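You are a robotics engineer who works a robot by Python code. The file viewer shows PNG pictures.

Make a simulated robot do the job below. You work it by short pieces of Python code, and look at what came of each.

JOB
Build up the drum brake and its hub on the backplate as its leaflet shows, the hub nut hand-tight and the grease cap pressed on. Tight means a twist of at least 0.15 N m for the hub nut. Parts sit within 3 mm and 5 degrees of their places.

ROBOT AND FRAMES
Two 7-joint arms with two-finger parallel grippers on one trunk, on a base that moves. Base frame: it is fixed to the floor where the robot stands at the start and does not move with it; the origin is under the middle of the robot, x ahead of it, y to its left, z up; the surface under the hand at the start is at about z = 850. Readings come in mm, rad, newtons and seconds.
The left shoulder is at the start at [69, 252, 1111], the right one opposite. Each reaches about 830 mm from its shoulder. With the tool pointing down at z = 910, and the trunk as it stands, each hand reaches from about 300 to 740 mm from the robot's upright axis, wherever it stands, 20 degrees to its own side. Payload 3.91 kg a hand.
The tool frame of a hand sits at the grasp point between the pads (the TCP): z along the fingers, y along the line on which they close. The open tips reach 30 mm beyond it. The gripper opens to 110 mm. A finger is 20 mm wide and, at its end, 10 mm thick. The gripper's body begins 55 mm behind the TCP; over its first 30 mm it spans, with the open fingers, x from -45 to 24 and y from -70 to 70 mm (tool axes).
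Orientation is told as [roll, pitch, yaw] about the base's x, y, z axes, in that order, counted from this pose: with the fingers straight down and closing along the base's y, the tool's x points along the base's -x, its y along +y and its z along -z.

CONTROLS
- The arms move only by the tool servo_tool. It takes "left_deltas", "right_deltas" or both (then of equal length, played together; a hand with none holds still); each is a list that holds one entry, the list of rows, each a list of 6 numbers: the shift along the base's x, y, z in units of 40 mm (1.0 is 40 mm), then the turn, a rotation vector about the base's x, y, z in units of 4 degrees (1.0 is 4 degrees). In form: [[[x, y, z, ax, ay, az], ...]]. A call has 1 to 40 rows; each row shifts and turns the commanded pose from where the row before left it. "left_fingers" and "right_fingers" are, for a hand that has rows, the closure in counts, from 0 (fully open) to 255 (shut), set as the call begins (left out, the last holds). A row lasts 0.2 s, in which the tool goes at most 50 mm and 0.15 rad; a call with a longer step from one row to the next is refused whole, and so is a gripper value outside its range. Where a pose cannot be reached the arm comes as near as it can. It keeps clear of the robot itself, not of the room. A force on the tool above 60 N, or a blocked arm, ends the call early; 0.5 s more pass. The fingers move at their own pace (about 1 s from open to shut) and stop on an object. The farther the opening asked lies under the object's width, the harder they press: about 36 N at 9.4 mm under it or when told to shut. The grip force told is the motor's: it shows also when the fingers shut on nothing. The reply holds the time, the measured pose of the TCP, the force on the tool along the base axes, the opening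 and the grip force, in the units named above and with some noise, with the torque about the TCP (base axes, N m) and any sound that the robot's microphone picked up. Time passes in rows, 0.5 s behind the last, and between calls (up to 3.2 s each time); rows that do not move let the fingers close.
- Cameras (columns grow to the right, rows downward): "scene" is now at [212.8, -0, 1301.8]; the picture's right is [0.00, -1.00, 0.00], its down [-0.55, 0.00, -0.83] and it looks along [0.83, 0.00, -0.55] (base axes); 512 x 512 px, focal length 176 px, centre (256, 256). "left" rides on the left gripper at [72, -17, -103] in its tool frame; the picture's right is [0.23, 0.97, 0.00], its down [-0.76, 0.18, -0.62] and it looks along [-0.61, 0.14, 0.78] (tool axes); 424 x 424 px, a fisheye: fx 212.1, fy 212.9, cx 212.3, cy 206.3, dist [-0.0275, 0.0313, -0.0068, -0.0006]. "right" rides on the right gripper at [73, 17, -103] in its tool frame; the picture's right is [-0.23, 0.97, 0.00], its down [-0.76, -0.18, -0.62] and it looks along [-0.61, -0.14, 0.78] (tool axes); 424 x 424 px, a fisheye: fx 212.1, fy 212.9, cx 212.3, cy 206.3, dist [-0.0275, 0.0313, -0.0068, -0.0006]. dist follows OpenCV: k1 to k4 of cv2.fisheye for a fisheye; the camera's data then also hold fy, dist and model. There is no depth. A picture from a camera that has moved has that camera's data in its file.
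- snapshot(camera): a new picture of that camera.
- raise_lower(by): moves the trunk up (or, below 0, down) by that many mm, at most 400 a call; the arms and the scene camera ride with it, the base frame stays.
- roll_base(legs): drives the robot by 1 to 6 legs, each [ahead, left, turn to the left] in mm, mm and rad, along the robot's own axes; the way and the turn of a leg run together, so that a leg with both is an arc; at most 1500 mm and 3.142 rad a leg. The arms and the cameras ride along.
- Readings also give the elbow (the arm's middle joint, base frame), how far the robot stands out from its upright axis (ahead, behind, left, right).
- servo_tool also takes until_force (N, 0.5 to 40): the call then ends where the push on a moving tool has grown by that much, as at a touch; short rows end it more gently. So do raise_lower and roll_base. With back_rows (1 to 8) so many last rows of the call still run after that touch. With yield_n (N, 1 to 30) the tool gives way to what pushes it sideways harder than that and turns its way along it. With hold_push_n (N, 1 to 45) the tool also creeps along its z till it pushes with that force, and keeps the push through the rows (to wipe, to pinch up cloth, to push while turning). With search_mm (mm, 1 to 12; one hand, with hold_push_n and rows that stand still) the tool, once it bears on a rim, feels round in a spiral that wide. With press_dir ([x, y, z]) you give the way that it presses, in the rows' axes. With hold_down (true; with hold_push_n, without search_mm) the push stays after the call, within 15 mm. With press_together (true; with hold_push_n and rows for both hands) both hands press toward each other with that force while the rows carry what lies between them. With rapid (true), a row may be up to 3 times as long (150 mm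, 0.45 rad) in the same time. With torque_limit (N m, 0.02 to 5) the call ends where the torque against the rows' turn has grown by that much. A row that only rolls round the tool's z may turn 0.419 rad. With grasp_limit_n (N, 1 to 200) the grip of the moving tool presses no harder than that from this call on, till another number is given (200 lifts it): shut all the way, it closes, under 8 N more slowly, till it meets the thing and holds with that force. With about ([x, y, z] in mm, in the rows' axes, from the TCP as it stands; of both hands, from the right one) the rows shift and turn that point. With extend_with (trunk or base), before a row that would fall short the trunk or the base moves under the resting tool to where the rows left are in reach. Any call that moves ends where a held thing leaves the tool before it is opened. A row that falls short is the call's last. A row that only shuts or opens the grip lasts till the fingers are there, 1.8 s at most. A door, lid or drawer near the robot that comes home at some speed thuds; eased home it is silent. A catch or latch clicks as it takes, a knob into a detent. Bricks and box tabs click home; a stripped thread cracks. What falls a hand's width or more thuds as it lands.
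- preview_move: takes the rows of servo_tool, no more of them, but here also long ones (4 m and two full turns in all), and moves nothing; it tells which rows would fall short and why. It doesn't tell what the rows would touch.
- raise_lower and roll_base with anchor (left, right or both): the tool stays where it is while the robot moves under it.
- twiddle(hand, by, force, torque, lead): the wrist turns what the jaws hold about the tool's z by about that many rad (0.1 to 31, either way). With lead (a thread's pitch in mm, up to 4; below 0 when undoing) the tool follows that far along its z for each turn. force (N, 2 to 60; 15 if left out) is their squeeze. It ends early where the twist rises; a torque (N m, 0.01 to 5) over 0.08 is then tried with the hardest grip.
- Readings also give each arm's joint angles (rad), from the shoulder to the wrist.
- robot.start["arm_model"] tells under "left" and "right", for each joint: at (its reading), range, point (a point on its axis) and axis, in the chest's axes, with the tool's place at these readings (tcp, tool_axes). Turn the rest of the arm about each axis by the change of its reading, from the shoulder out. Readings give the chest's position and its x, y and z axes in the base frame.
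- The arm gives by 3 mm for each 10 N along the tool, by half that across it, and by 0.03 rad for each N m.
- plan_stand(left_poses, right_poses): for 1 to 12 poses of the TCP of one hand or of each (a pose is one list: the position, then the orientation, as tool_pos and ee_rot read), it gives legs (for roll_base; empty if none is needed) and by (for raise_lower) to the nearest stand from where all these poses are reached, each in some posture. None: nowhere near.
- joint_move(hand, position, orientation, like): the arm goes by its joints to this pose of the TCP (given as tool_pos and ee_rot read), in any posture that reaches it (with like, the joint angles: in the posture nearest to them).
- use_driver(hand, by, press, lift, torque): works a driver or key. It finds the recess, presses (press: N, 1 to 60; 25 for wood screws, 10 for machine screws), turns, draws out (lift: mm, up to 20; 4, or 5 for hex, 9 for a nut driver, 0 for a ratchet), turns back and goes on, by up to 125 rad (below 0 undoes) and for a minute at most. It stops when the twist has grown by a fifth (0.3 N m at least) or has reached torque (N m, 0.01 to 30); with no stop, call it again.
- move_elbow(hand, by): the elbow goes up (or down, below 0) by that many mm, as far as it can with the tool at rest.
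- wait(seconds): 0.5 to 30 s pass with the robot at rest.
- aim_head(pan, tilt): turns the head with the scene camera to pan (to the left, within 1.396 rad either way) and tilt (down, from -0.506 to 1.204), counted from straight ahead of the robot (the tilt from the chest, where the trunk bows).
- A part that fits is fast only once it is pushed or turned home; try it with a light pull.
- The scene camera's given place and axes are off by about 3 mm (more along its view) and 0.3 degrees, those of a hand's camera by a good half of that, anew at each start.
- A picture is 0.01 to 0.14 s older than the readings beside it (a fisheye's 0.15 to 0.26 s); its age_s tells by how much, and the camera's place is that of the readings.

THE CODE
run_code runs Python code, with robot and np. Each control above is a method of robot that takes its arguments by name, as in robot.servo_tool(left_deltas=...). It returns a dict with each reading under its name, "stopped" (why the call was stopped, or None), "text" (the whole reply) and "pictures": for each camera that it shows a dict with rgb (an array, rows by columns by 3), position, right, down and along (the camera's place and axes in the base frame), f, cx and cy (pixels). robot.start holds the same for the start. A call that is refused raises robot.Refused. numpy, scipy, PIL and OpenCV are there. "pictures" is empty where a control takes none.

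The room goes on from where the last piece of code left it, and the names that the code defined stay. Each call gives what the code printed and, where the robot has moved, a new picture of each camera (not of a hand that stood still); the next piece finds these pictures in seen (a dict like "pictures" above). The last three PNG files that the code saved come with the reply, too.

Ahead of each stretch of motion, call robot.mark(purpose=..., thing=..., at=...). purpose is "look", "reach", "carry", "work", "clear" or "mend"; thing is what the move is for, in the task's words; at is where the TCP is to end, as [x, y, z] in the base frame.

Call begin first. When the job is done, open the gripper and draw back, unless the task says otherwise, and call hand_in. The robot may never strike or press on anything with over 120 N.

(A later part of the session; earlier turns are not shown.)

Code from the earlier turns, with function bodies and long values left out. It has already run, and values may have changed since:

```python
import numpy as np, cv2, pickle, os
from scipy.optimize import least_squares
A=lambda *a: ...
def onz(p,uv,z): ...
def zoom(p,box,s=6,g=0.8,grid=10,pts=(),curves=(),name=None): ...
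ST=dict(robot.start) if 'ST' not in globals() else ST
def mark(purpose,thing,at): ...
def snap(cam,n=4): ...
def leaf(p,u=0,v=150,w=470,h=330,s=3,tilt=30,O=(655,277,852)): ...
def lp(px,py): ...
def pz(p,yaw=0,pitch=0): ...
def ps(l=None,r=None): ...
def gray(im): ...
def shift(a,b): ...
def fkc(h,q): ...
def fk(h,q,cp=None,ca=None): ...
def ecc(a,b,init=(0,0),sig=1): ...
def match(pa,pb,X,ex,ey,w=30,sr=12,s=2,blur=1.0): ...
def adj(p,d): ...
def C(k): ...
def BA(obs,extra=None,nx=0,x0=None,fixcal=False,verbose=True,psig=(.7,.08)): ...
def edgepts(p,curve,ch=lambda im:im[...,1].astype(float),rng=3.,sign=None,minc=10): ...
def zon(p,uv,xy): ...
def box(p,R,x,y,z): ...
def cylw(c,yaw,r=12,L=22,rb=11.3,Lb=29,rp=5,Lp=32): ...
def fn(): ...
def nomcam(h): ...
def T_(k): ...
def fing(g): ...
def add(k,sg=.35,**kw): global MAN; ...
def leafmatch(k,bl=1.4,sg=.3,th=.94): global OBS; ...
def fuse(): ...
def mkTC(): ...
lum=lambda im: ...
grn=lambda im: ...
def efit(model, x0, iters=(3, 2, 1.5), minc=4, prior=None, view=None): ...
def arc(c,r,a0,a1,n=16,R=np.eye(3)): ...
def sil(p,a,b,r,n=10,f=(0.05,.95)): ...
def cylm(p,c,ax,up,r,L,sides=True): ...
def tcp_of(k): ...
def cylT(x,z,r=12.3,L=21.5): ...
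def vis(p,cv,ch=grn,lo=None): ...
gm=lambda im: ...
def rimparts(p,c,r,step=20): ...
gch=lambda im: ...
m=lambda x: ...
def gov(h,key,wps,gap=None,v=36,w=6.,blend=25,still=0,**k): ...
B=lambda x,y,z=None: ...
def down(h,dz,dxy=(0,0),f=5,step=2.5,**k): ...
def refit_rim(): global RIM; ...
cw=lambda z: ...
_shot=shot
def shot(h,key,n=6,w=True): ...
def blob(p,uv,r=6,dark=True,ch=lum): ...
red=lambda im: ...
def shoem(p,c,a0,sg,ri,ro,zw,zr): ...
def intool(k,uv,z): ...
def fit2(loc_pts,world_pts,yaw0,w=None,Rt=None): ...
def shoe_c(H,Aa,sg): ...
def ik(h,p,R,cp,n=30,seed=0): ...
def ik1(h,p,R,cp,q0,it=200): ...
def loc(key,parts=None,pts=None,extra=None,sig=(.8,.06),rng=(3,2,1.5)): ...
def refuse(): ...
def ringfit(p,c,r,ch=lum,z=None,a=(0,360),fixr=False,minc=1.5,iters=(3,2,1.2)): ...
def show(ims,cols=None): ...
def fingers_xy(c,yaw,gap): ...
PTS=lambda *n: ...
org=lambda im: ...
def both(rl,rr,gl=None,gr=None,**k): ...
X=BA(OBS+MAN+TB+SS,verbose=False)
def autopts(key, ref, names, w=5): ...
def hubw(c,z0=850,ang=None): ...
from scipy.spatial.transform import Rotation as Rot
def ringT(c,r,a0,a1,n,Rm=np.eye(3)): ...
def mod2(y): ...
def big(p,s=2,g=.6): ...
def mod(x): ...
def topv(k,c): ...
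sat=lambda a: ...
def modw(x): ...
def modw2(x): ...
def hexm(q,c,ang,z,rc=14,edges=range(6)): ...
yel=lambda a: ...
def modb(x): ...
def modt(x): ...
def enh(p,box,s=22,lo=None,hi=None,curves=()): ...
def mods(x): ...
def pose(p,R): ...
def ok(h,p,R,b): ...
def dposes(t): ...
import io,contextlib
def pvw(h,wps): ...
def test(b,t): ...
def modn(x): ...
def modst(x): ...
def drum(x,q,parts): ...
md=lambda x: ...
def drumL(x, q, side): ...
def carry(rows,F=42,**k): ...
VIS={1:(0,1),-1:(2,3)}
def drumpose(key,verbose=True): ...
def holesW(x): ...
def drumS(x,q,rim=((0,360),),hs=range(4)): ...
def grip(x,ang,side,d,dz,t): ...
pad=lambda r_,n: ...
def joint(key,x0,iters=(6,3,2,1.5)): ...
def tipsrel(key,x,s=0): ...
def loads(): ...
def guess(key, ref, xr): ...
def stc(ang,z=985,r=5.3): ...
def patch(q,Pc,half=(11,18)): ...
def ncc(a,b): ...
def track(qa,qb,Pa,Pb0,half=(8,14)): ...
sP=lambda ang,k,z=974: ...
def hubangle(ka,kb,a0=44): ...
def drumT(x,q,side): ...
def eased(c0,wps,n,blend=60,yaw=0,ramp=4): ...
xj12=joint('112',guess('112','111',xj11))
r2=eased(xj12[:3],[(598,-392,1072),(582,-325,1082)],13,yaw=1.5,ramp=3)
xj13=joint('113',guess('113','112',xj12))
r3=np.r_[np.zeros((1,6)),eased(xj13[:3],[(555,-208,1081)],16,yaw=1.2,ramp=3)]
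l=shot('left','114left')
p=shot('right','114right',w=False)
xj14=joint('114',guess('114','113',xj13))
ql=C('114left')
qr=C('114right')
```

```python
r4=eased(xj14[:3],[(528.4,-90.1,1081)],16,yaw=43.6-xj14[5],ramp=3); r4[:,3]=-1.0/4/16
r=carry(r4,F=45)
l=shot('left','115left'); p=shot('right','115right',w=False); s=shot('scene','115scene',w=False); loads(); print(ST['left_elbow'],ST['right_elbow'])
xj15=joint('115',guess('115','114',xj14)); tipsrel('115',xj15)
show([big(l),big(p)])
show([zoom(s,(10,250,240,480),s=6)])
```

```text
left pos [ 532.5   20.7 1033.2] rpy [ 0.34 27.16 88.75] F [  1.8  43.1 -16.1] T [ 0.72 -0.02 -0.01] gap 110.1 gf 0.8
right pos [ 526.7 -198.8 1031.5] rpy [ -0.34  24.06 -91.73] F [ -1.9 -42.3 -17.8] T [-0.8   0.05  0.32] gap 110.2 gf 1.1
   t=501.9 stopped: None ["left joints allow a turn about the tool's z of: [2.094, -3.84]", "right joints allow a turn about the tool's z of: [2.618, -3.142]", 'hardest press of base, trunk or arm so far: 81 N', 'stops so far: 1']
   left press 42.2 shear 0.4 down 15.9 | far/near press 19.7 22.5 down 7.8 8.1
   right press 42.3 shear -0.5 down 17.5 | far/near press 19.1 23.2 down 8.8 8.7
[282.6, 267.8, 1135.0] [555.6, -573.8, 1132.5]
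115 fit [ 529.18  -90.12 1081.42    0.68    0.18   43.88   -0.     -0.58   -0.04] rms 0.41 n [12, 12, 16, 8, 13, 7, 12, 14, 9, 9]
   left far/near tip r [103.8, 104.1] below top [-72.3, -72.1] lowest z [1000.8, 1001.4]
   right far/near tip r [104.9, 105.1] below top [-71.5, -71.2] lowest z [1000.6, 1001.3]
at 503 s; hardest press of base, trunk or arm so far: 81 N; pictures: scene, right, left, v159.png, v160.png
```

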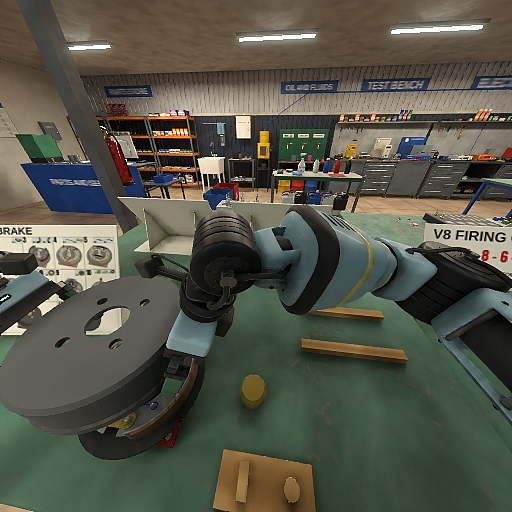

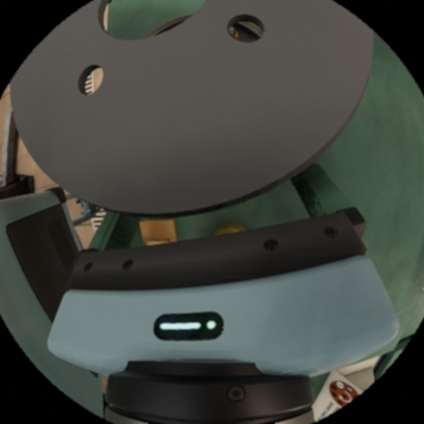

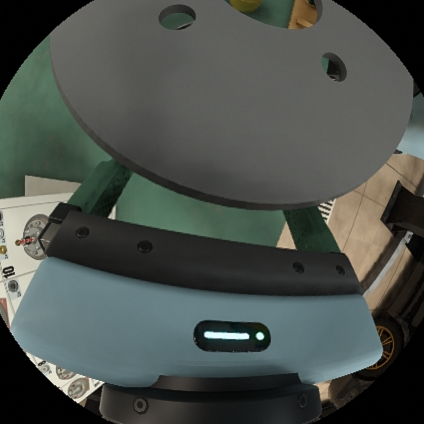

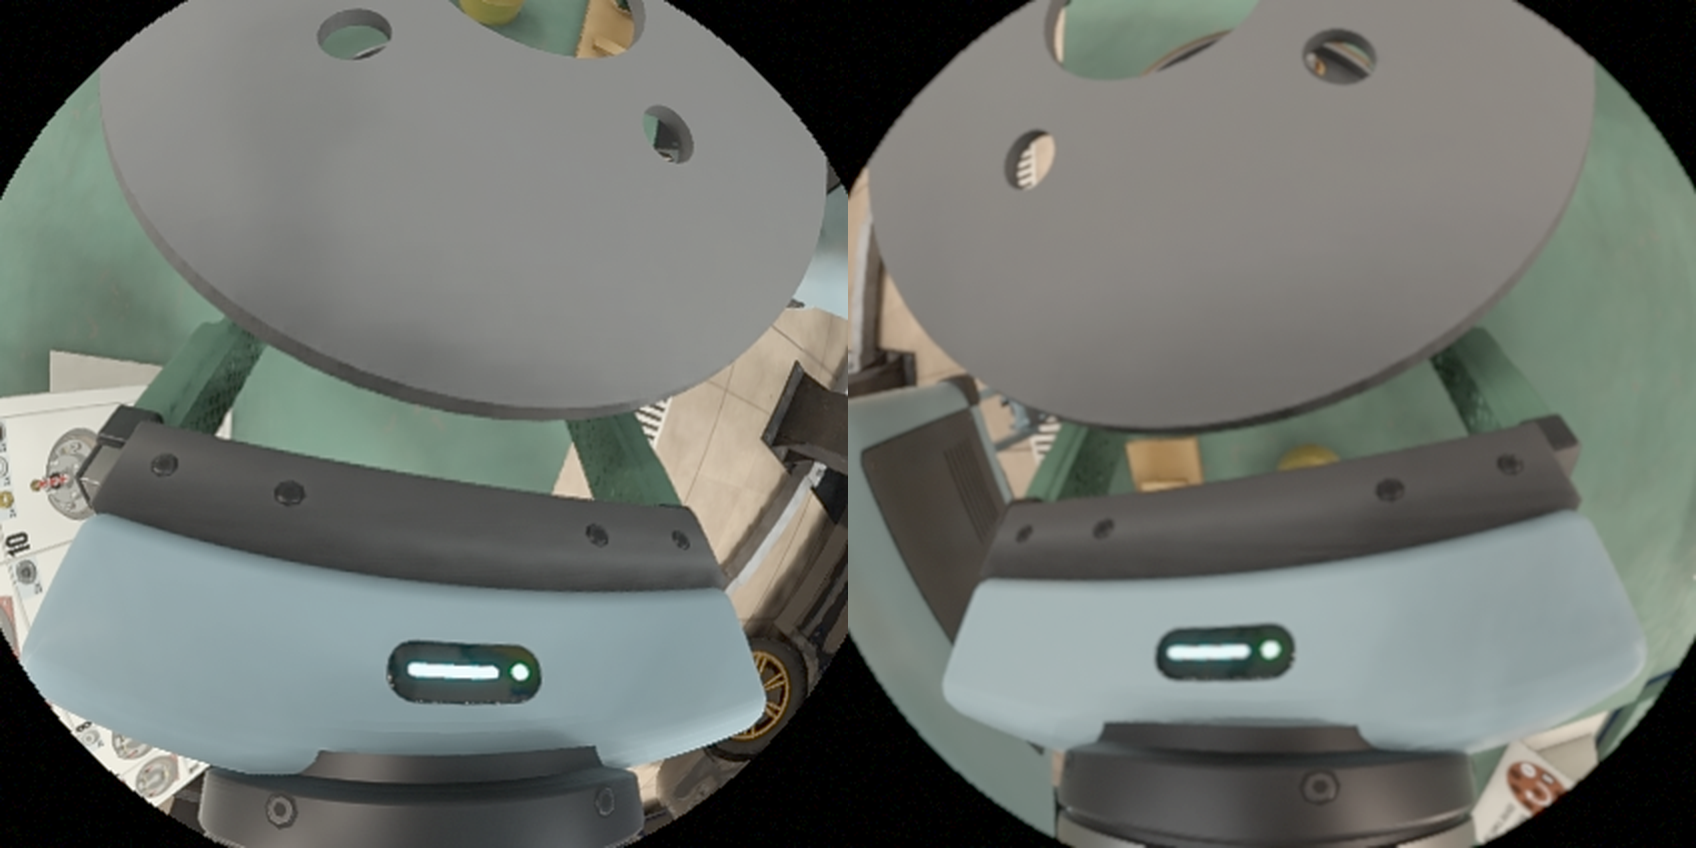

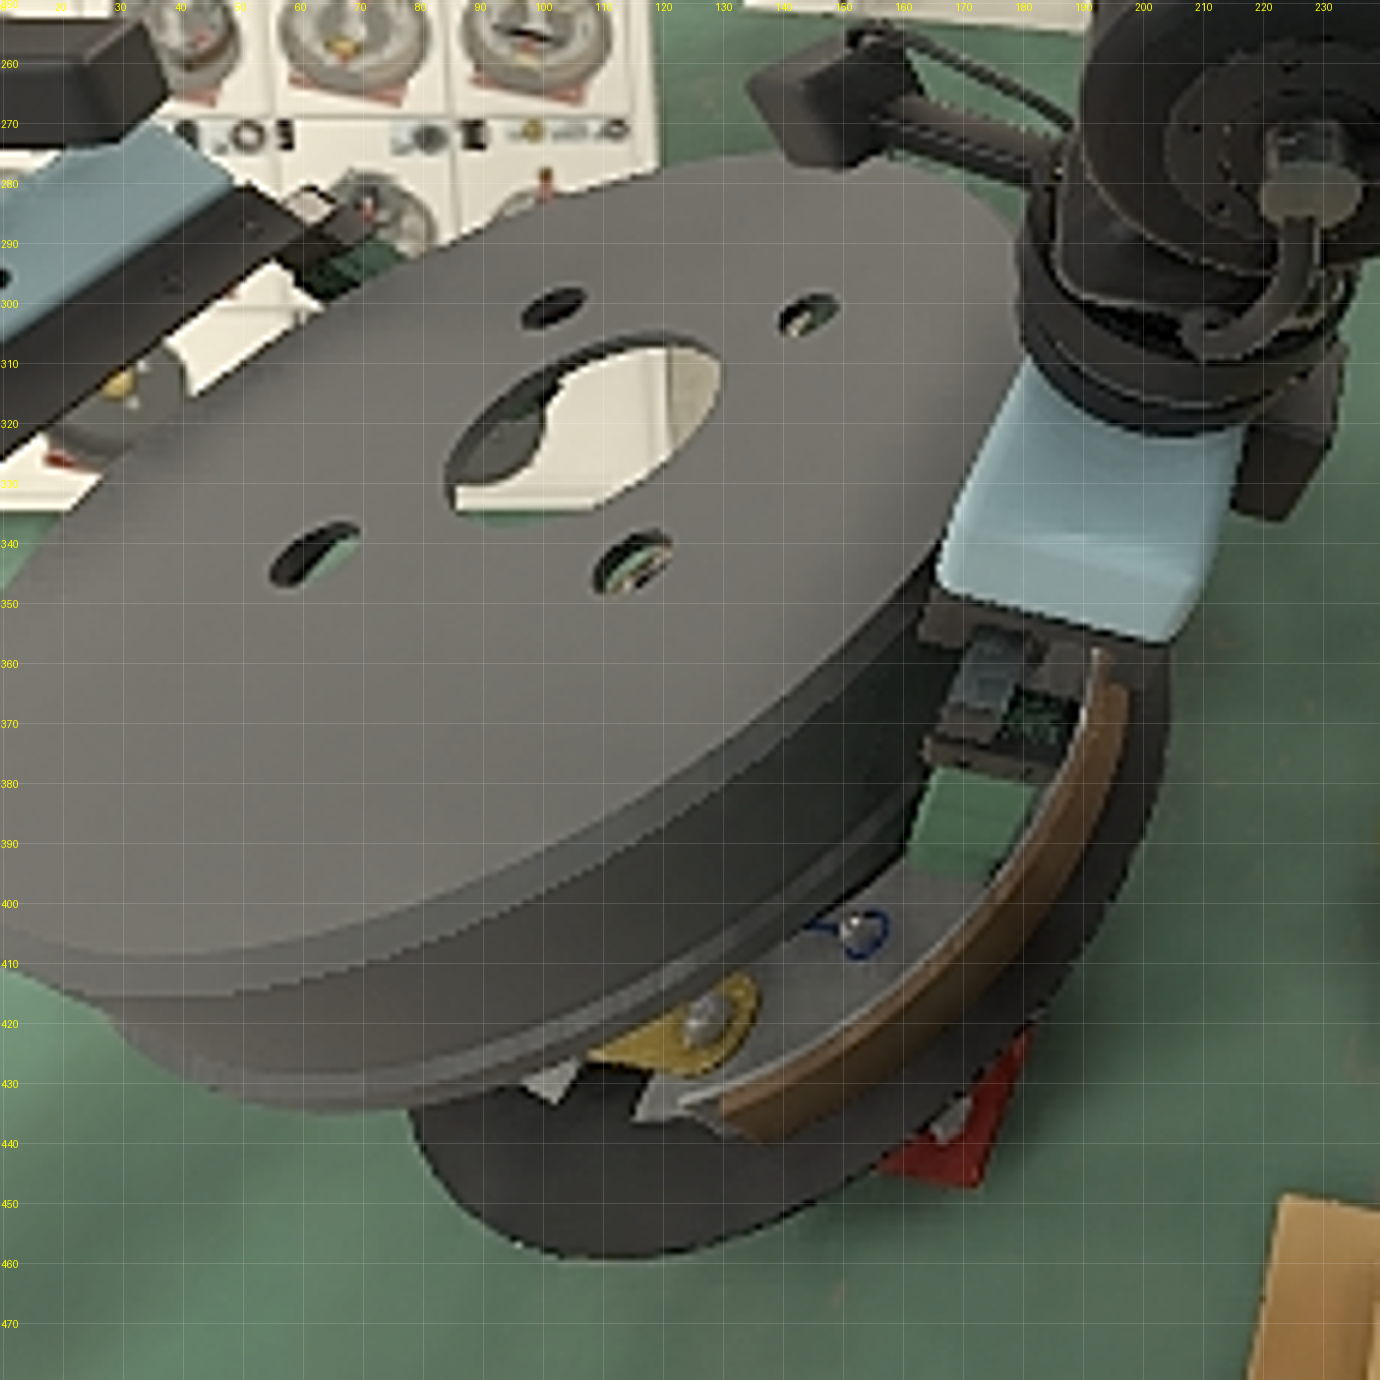

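```python
r5=eased(xj15[:3],[(528.4,-90.1,998)],13,yaw=-0.3,ramp=3); r5[:,3]=-0.5/4/13
r=carry(r5,F=45)
l=shot('left','116left'); p=shot('right','116right',w=False); s=shot('scene','116scene',w=False); loads(); print(ST['left_elbow'],ST['right_elbow'])
xj16=joint('116',guess('116','115',xj15)); tipsrel('116',xj16)
def holecv(x,th=5):
    Rm=Rot.from_rotvec(np.radians([x[3],x[4],0])).as_matrix(); return [ringT(h,7.1,0,360,24,Rm) for h in holesW(x)]
ql,qr=C('116left'),C('116right')
show([zoom(ql,(150,0,355,95),s=9,g=.6,curves=stc(43.6)),zoom(qr,(70,0,275,105),s=9,g=.6,curves=stc(43.6))],cols=1)
show([zoom(s,(85,315,180,390),s=16,g=.7,curves=stc(43.6)+[arc(X['sp'],6.2,0,360,16)])])
```

```text
left pos [531.9  19.7 949.5] rpy [ 0.46 27.22 88.18] F [  0.8  44.6 -16. ] T [ 0.75 -0.1  -0.43] gap 110.1 gf 0.5
right pos [ 523.7 -200.   948.7] rpy [ -0.4   23.43 -92.07] F [ -1.6 -43.8 -17.1] T [-0.86  0.11  0.33] gap 110.2 gf 0.5
   t=505.5 stopped: None ["left joints allow a turn about the tool's z of: [1.92, -3.84]", "right joints allow a turn about the tool's z of: [2.793, -3.142]", 'hardest press of base, trunk or arm so far: 81 N', 'stops so far: 1']
   left press 43.6 shear -0.5 down 16.1 | far/near press 18.5 25.0 down 7.4 8.7
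   right press 44.2 shear 0.2 down 17.6 | far/near press 19.0 25.2 down 9.3 8.3
[272.0, 273.4, 1122.5] [553.1, -583.7, 1084.6]
116 fit [527.1  -90.51 997.6    1.     0.17  43.24   0.17  -0.25  -0.  ] rms 0.37 n [12, 12, 16, 8, 13, 12, 12, 16, 10, 9]
   left far/near tip r [103.6, 103.9] below top [-72.5, -72.1] lowest z [917.3, 918.0]
   right far/near tip r [105.2, 105.3] below top [-71.6, -71.3] lowest z [916.3, 917.0]
at 506 s; hardest press of base, trunk or arm so far: 81 N; pictures: scene, right, left, v161.png, v162.png
```

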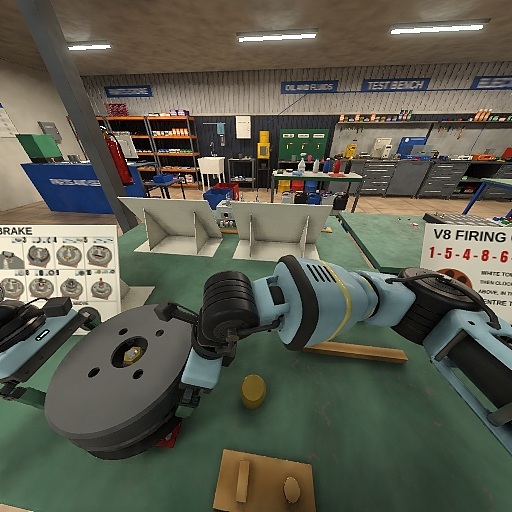

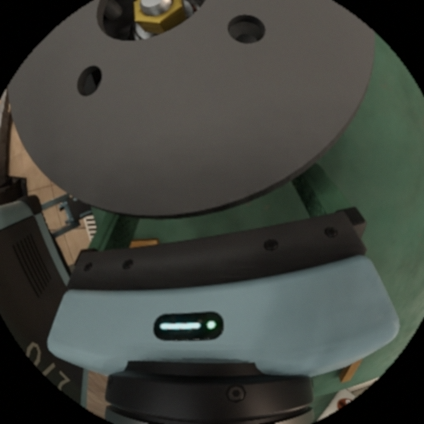

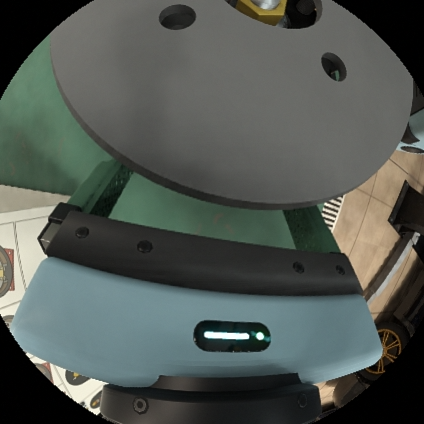

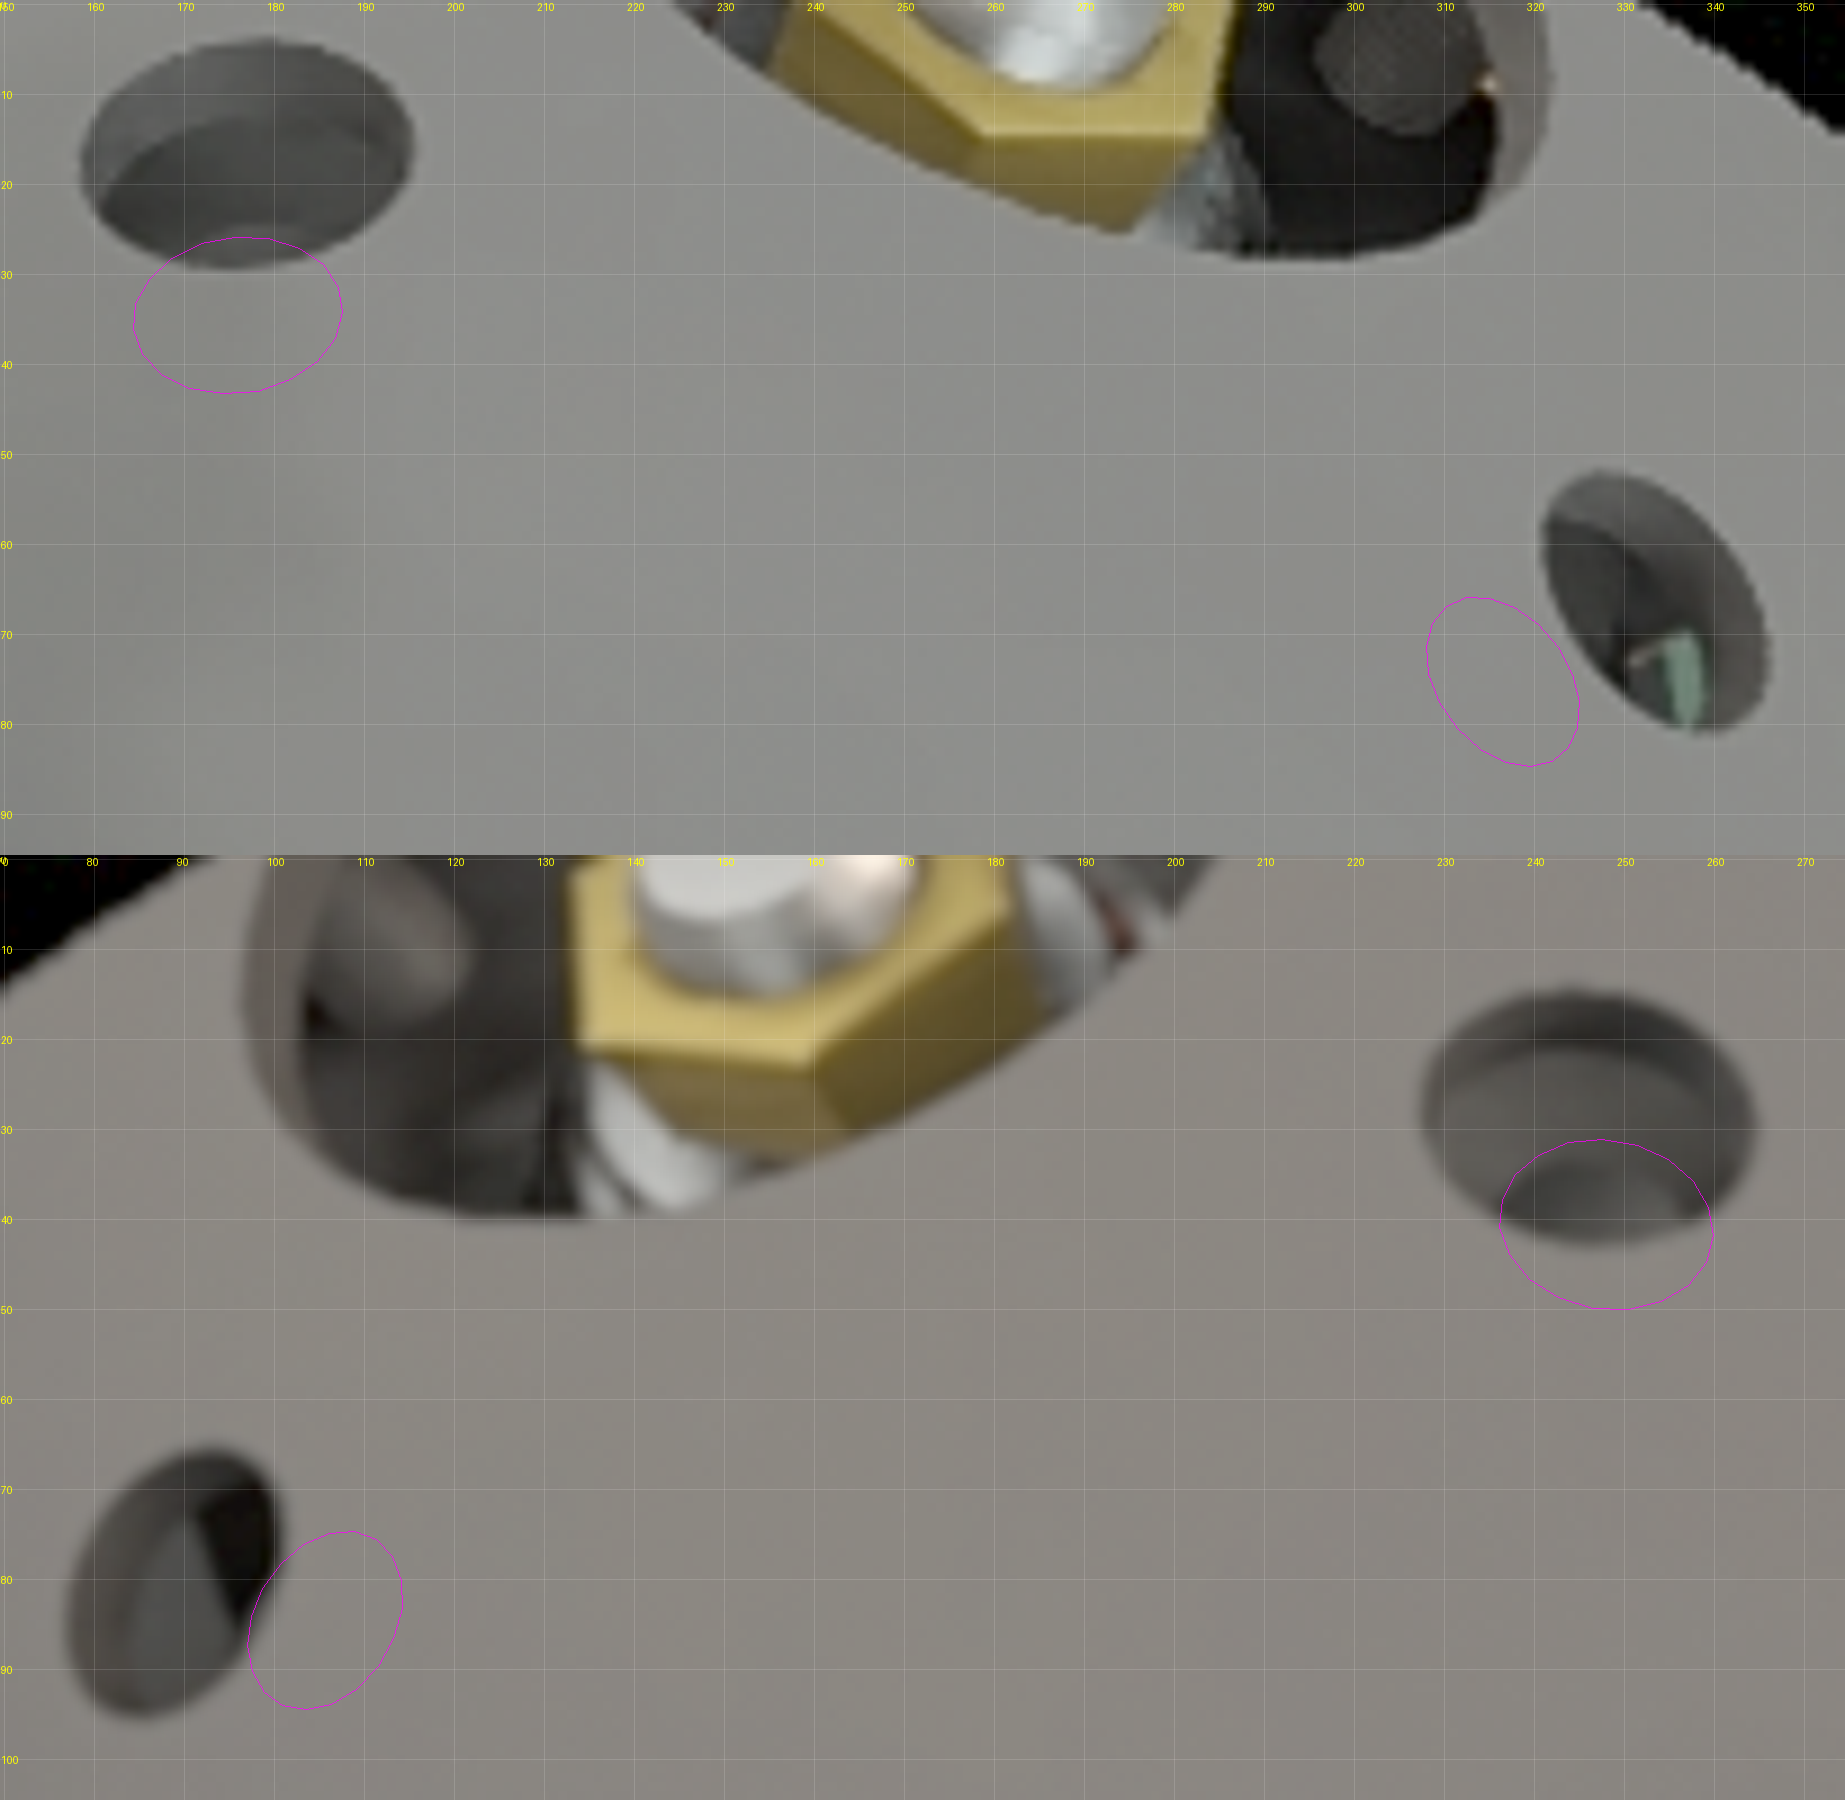

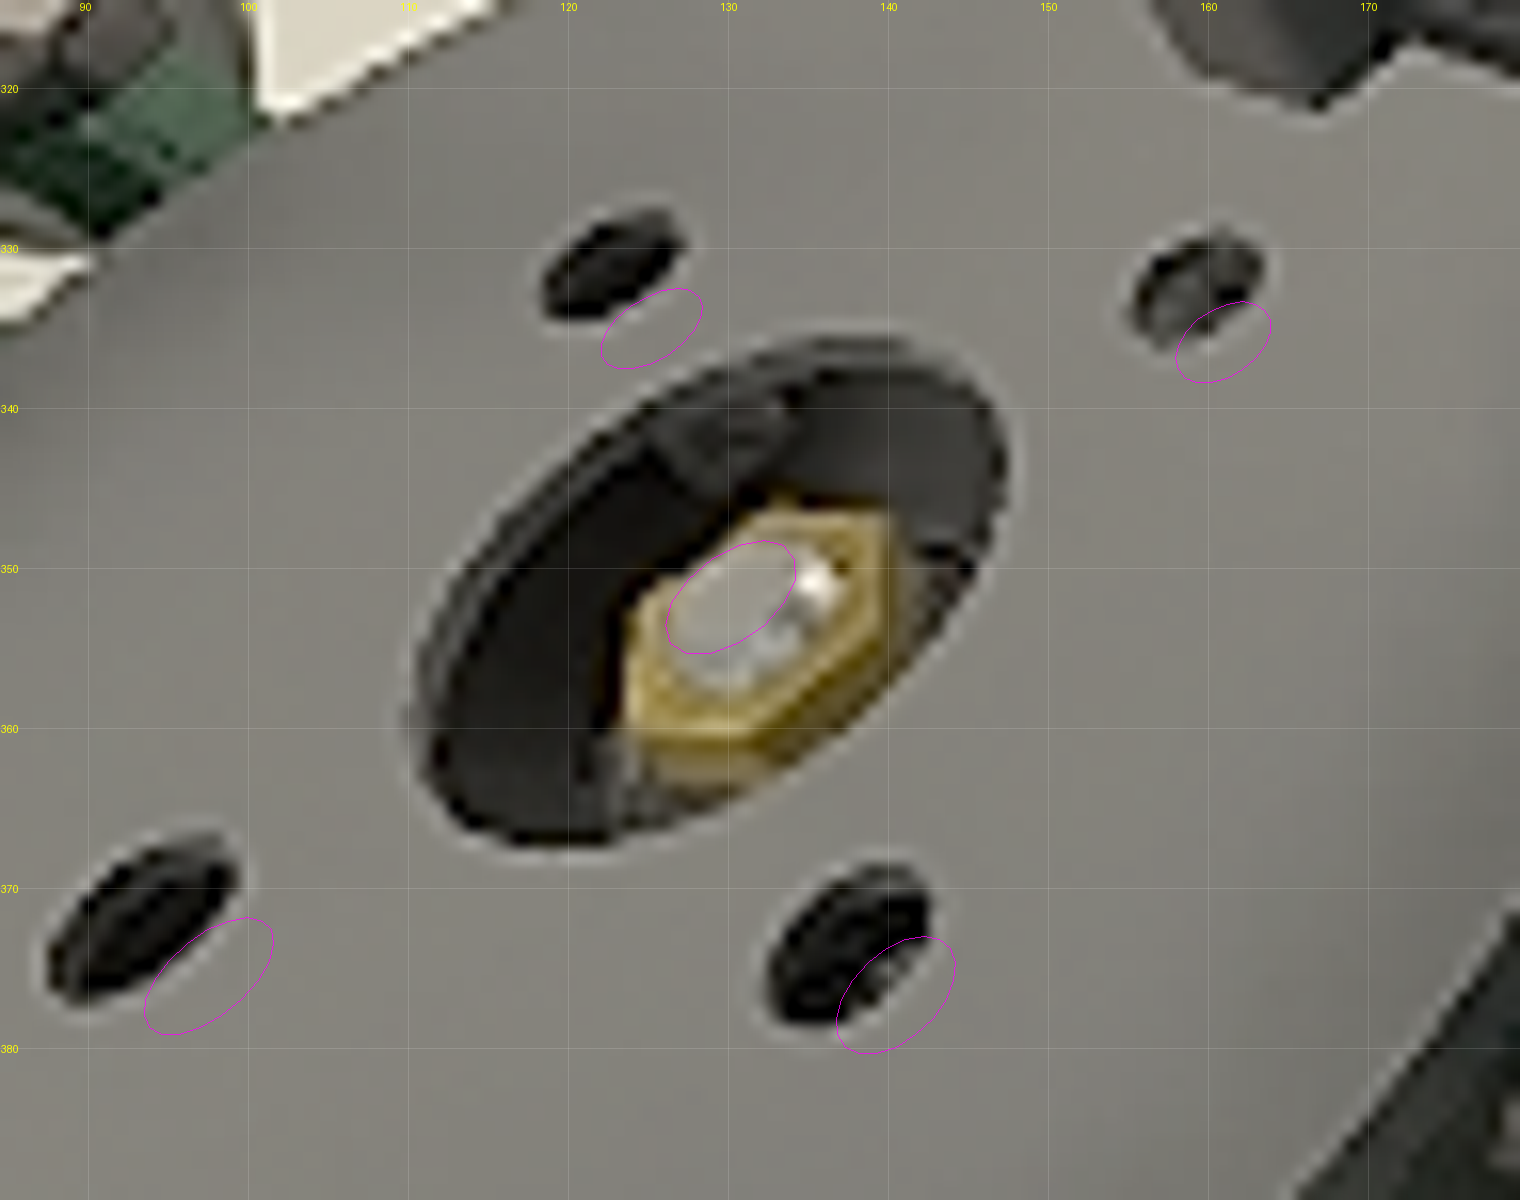

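```python
def nutfit(q,uvs,z=986.8):
    Pn=np.array([onz(q,u,z) for u in uvs]); 
    a=np.degrees(np.arctan2(Pn[:,1]+90.2,Pn[:,0]-528)); ks=np.round((a-a[0])/60)
    f=lambda x:(np.c_[x[0]+13.86*np.cos(np.radians(x[2]+60*ks)),x[1]+13.86*np.sin(np.radians(x[2]+60*ks))]-Pn[:,:2]).ravel()
    s_=least_squares(f,[528,-90.2,a[0]]); return s_.x[:2],s_.x[2]%60,np.round(s_.fun,2)
nl=nutfit(ql,[(258.6,14.6),(283.8,14.8)]); nr=nutfit(qr,[(133.7,20.9),(159.5,23.0),(181.7,5.0)])
print(nl,nr)
dl=nl[0]-(xj16[:2]+xj16[6:8]); dr=nr[0]-(xj16[:2]-xj16[6:8]); print('spindle - drum: left',dl,'right',dr)
print('nut angle before',nutfit(C('92left'),[(214.3,161.5),(230.3,173),(226,189.8),(209.2,195.3),(193,184)]))
s=C('116scene')
xs_=efit(lambda x:[m for m in drumS(np.r_[x[:2],xj16[2],x[2:5]],s)[:5]],[527.1,-90.5,1,0.2,43.2],prior=[9,9,.3,.3,9],minc=1.2)
print('scene nut',nutfit(s,[(140,346.5),(139.8,353.5),(131.2,360.6),(123.6,360.6),(123.8,352.6),(132.3,346)]))
print('stud seen in right far hole',onz(qr,(247.3,42.5),985)-(holesW(np.r_[xj16[:3]-xj16[6:9],xj16[3:6]])[3]))
```

```text
(array([527.29, -91.64]), np.float64(25.36949955253006), array([-0.3 , -0.14,  0.3 ,  0.14])) (array([527.  , -89.68]), np.float64(27.140714592440673), array([ 0.53, -0.32, -0.19,  0.47, -0.33, -0.15]))
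spindle - drum: left [ 0.02 -0.88] right [0.06 0.58]
nut angle before (array([527.45, -90.73]), np.float64(25.831504524429683), array([ 0.73,  0.01,  0.43, -0.15,  0.3 , -0.29, -0.54,  0.6 , -0.92, -0.16]))
fit [528.07 -90.4    0.94   0.08  43.24] rms 0.20 n [16, 16, 16, 16, 30]
scene nut (array([528.75, -90.03]), np.float64(27.553402376846797), array([-0.35,  0.53,  0.04,  0.63,  0.39, -0.22,  0.98,  0.53, -0.36, -1.14, -0.69, -0.34]))
stud seen in right far hole [  1.06  -0.67 -11.87]
at 506 s; hardest press of base, trunk or arm so far: 81 N; pictures: none, as the robot has not moved
```

```python
rows=[[0.7/40,-0.7/40,-1.5/40,-0.8/4,0,0.3/4]]+[[0,0,-d/40,0,0,0] for d in (2,2.5,2.5,2.5,2)]
r=carry(rows,F=45)
l=shot('left','117left'); p=shot('right','117right',w=False); s=shot('scene','117scene',w=False); loads(); print(ST['left_elbow'],ST['right_elbow'])
xj17=joint('117',guess('117','116',xj16)); tipsrel('117',xj17)
ql,qr=C('117left'),C('117right')
show([zoom(ql,(150,0,355,95),s=9,g=.6),zoom(qr,(70,0,275,105),s=9,g=.6)],cols=1)
```

```text
left pos [531.9  20.8 933. ] rpy [ 0.46 28.07 88.58] F [  1.5  44.6 -16.3] T [ 0.74 -0.08 -0.36] gap 110.1 gf 0.4
right pos [ 525.4 -201.2  936.4] rpy [ -0.52  22.4  -91.96] F [ -0.8 -44.4 -15.6] T [-0.87  0.07  0.3 ] gap 110.2 gf 0.2
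   t=507.5 stopped: None ["left joints allow a turn about the tool's z of: [1.92, -4.014]", "right joints allow a turn about the tool's z of: [3.142, -3.142]", 'hardest press of base, trunk or arm so far: 81 N', 'stops so far: 1']
   left press 44.7 shear -0.1 down 16.7 | far/near press 19.3 25.4 down 7.6 9.1
   right press 44.7 shear 0.0 down 16.4 | far/near press 19.1 25.6 down 8.8 7.6
[270.7, 272.5, 1119.5] [554.4, -578.9, 1082.3]
117 fit [528.4  -89.59 984.19  -0.51   0.23  43.59  -0.17   0.69  -0.24] rms 0.38 n [11, 11, 16, 8, 13, 12, 12, 17, 8, 9]
   left far/near tip r [103.9, 104.2] below top [-72.3, -71.9] lowest z [901.2, 902.0]
   right far/near tip r [104.9, 105.0] below top [-71.8, -71.3] lowest z [905.7, 906.5]
at 508 s; hardest press of base, trunk or arm so far: 81 N; pictures: scene, right, left, v163.png
```

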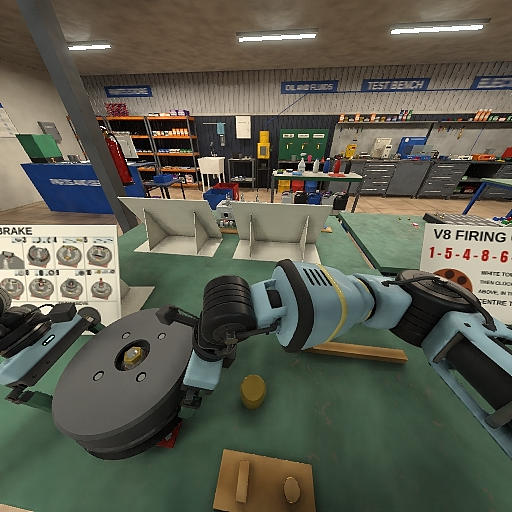

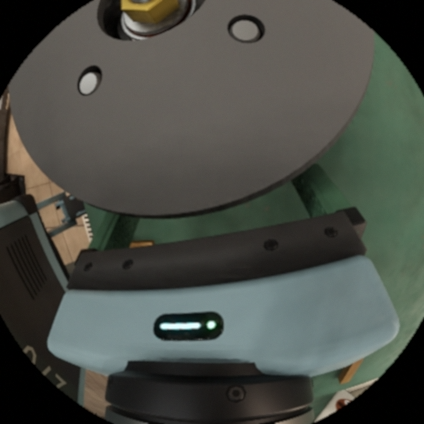

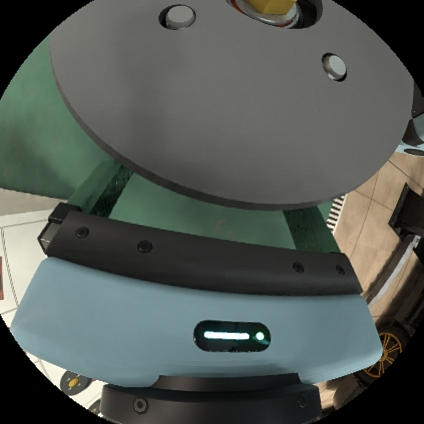

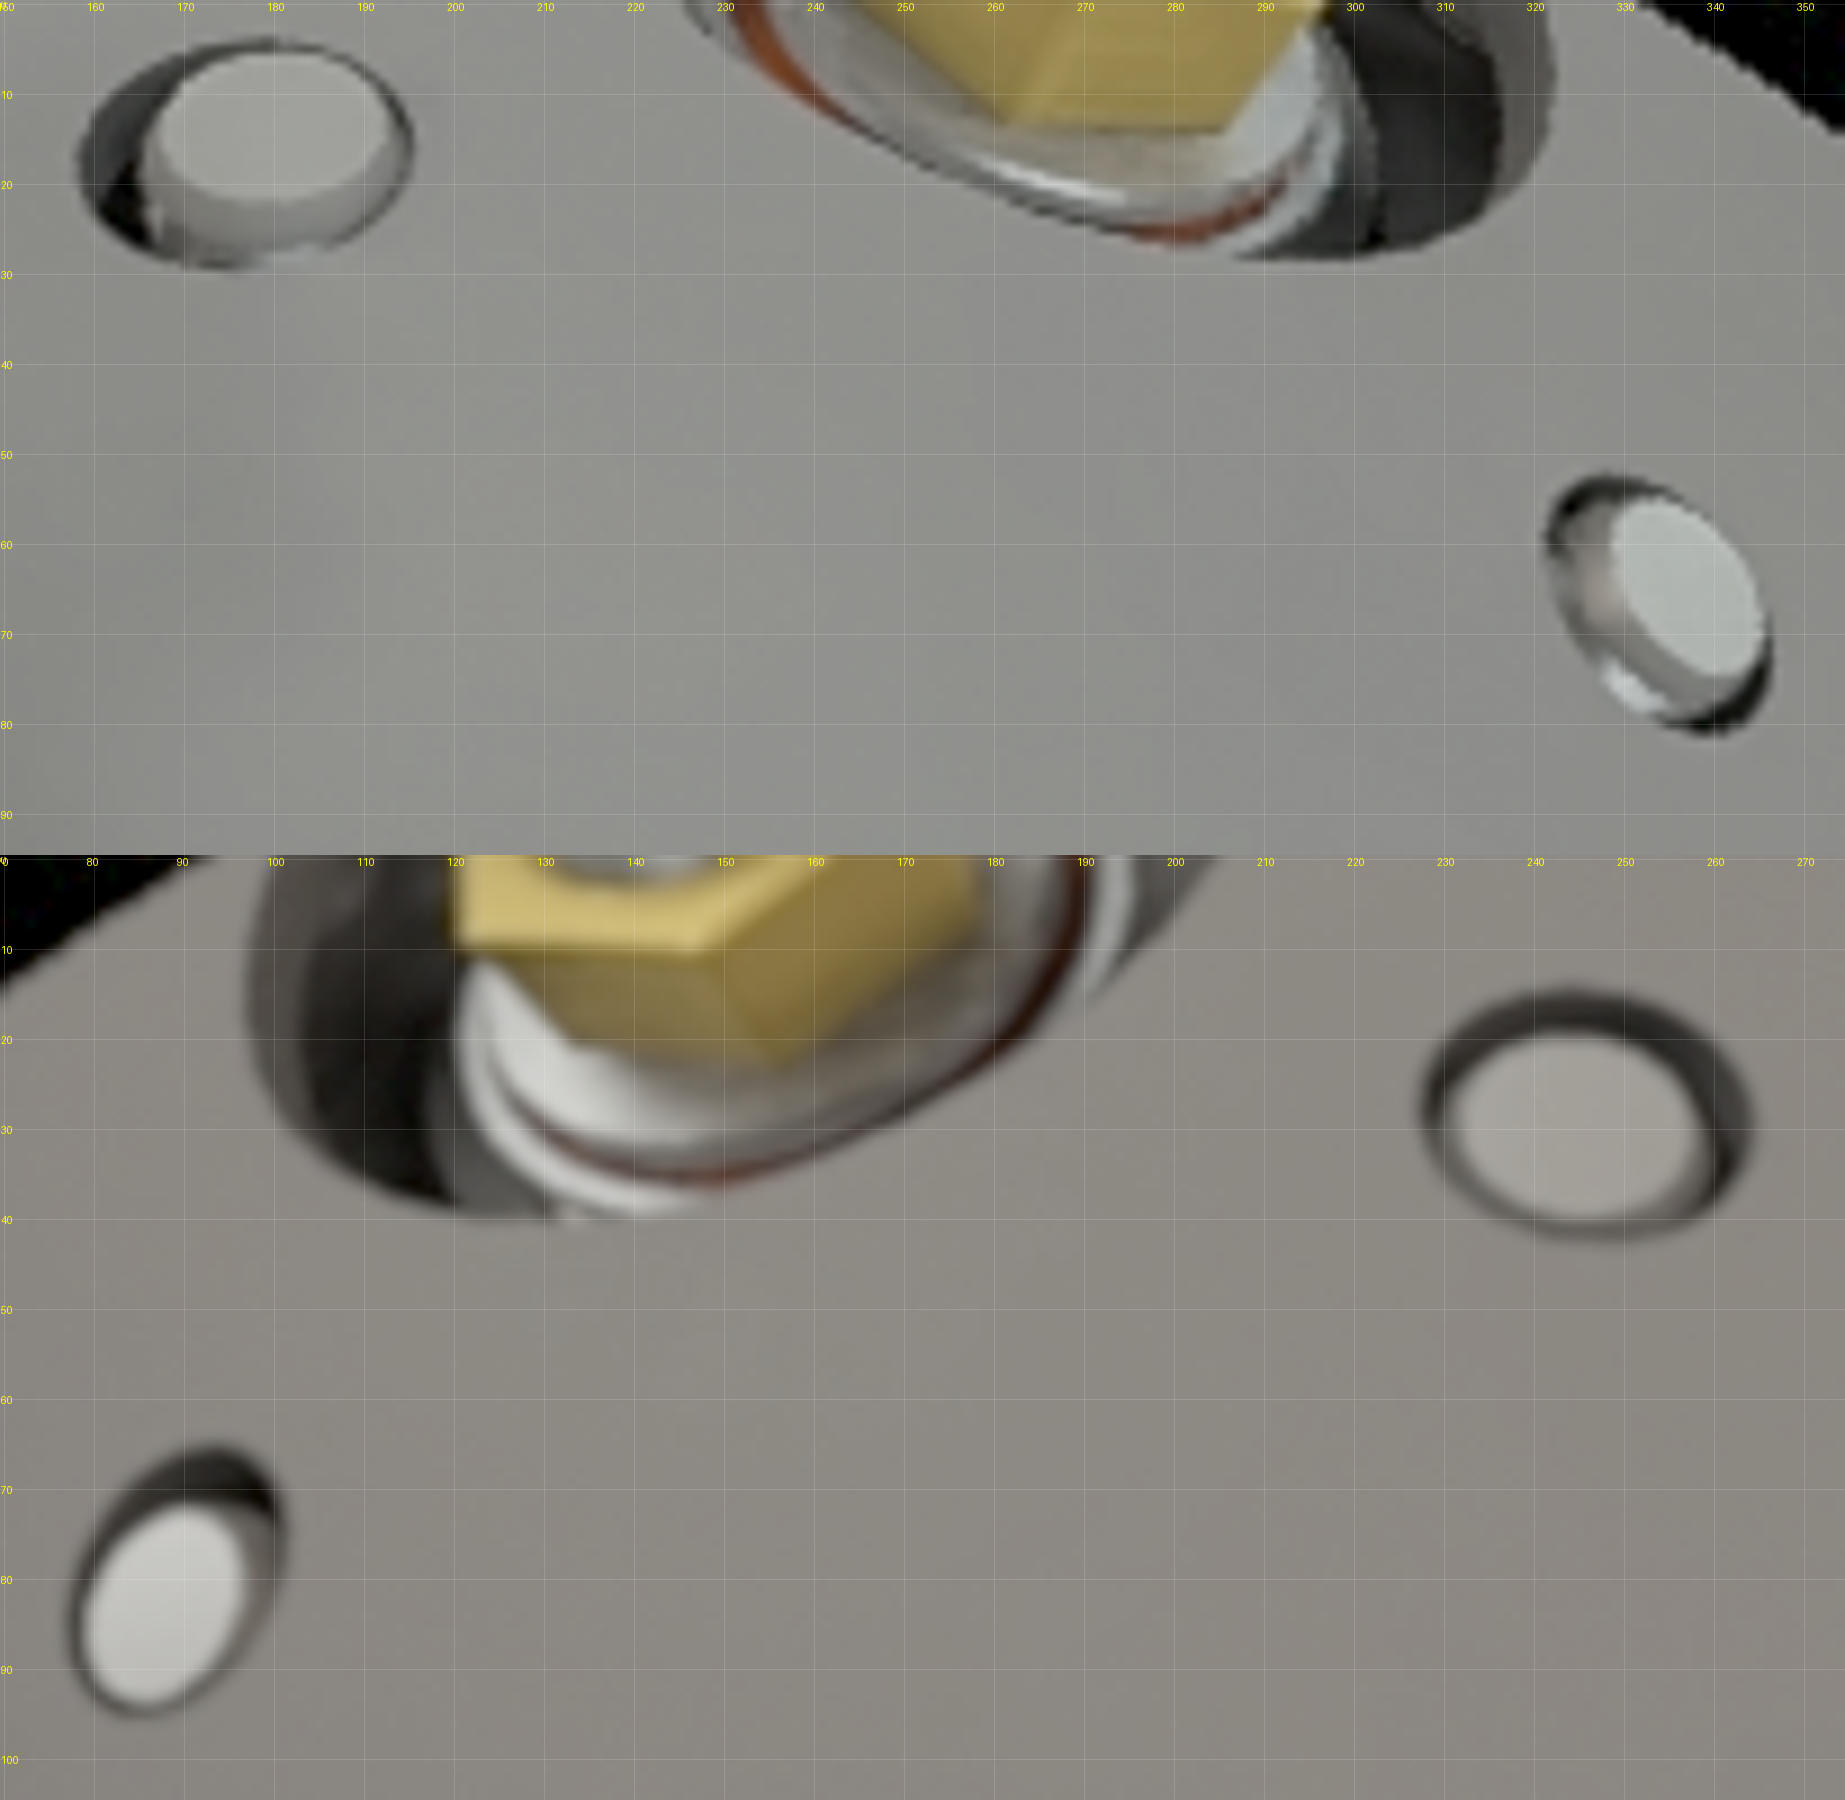

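```python
def studoff(key,x,z=985):
    out=[]
    for h,side in (('left',1),('right',-1)):
        q=C(key+h); a=np.r_[x[:3]+side*x[6:9],x[3:6]]; Hh=holesW(a)
        for k in VIS[side]:
            with contextlib.redirect_stdout(io.StringIO()):
                y=efit(lambda y:[(q,arc(A(y[0],y[1],z+side*x[8]),5.0,0,360,24),lum,0)],Hh[k][:2],minc=1.0,iters=(5,3,2,1.5))
            out.append(np.r_[y-Hh[k][:2],Hh[k][:2]-a[:2]]); print(h,k,y-Hh[k][:2])
    out=np.array(out); m=out[:,:2].mean(0); ang=np.degrees(np.mean([(o[2]*(o[1]-m[1])-o[3]*(o[0]-m[0]))/2500 for o in out])); print('studs - holes',m,'angle',round(ang,2)); return m,ang
m,ang=studoff('117',xj17)
```

```text
left 0 [-0.86 -1.03]
left 1 [-1.21 -1.44]
right 2 [-0.82 -1.15]
right 3 [-0.62 -0.76]
studs - holes [-0.88 -1.1 ] angle 0.29
at 508 s; hardest press of base, trunk or arm so far: 81 N; pictures: none, as the robot has not moved
```

```python
import inspect
for c in ('left','right','scene'):
    _shot(c,'118'+c,4) if False else None
import PIL.Image as I
ims=[robot.snapshot(camera=c) for c in ('left','right','scene')]
for c,r in zip(('left','right','scene'),ims):
    p=r['pictures'][c]; I.fromarray(np.asarray(p['rgb']).astype('uint8')).resize((900,900),I.LANCZOS).save(f'v_{c}.png')
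print(ims[0]['text'])
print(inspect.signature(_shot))
```

```text
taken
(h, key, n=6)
at 508 s; hardest press of base, trunk or arm so far: 81 N; pictures: v_left.png, v_right.png, v_scene.png
```

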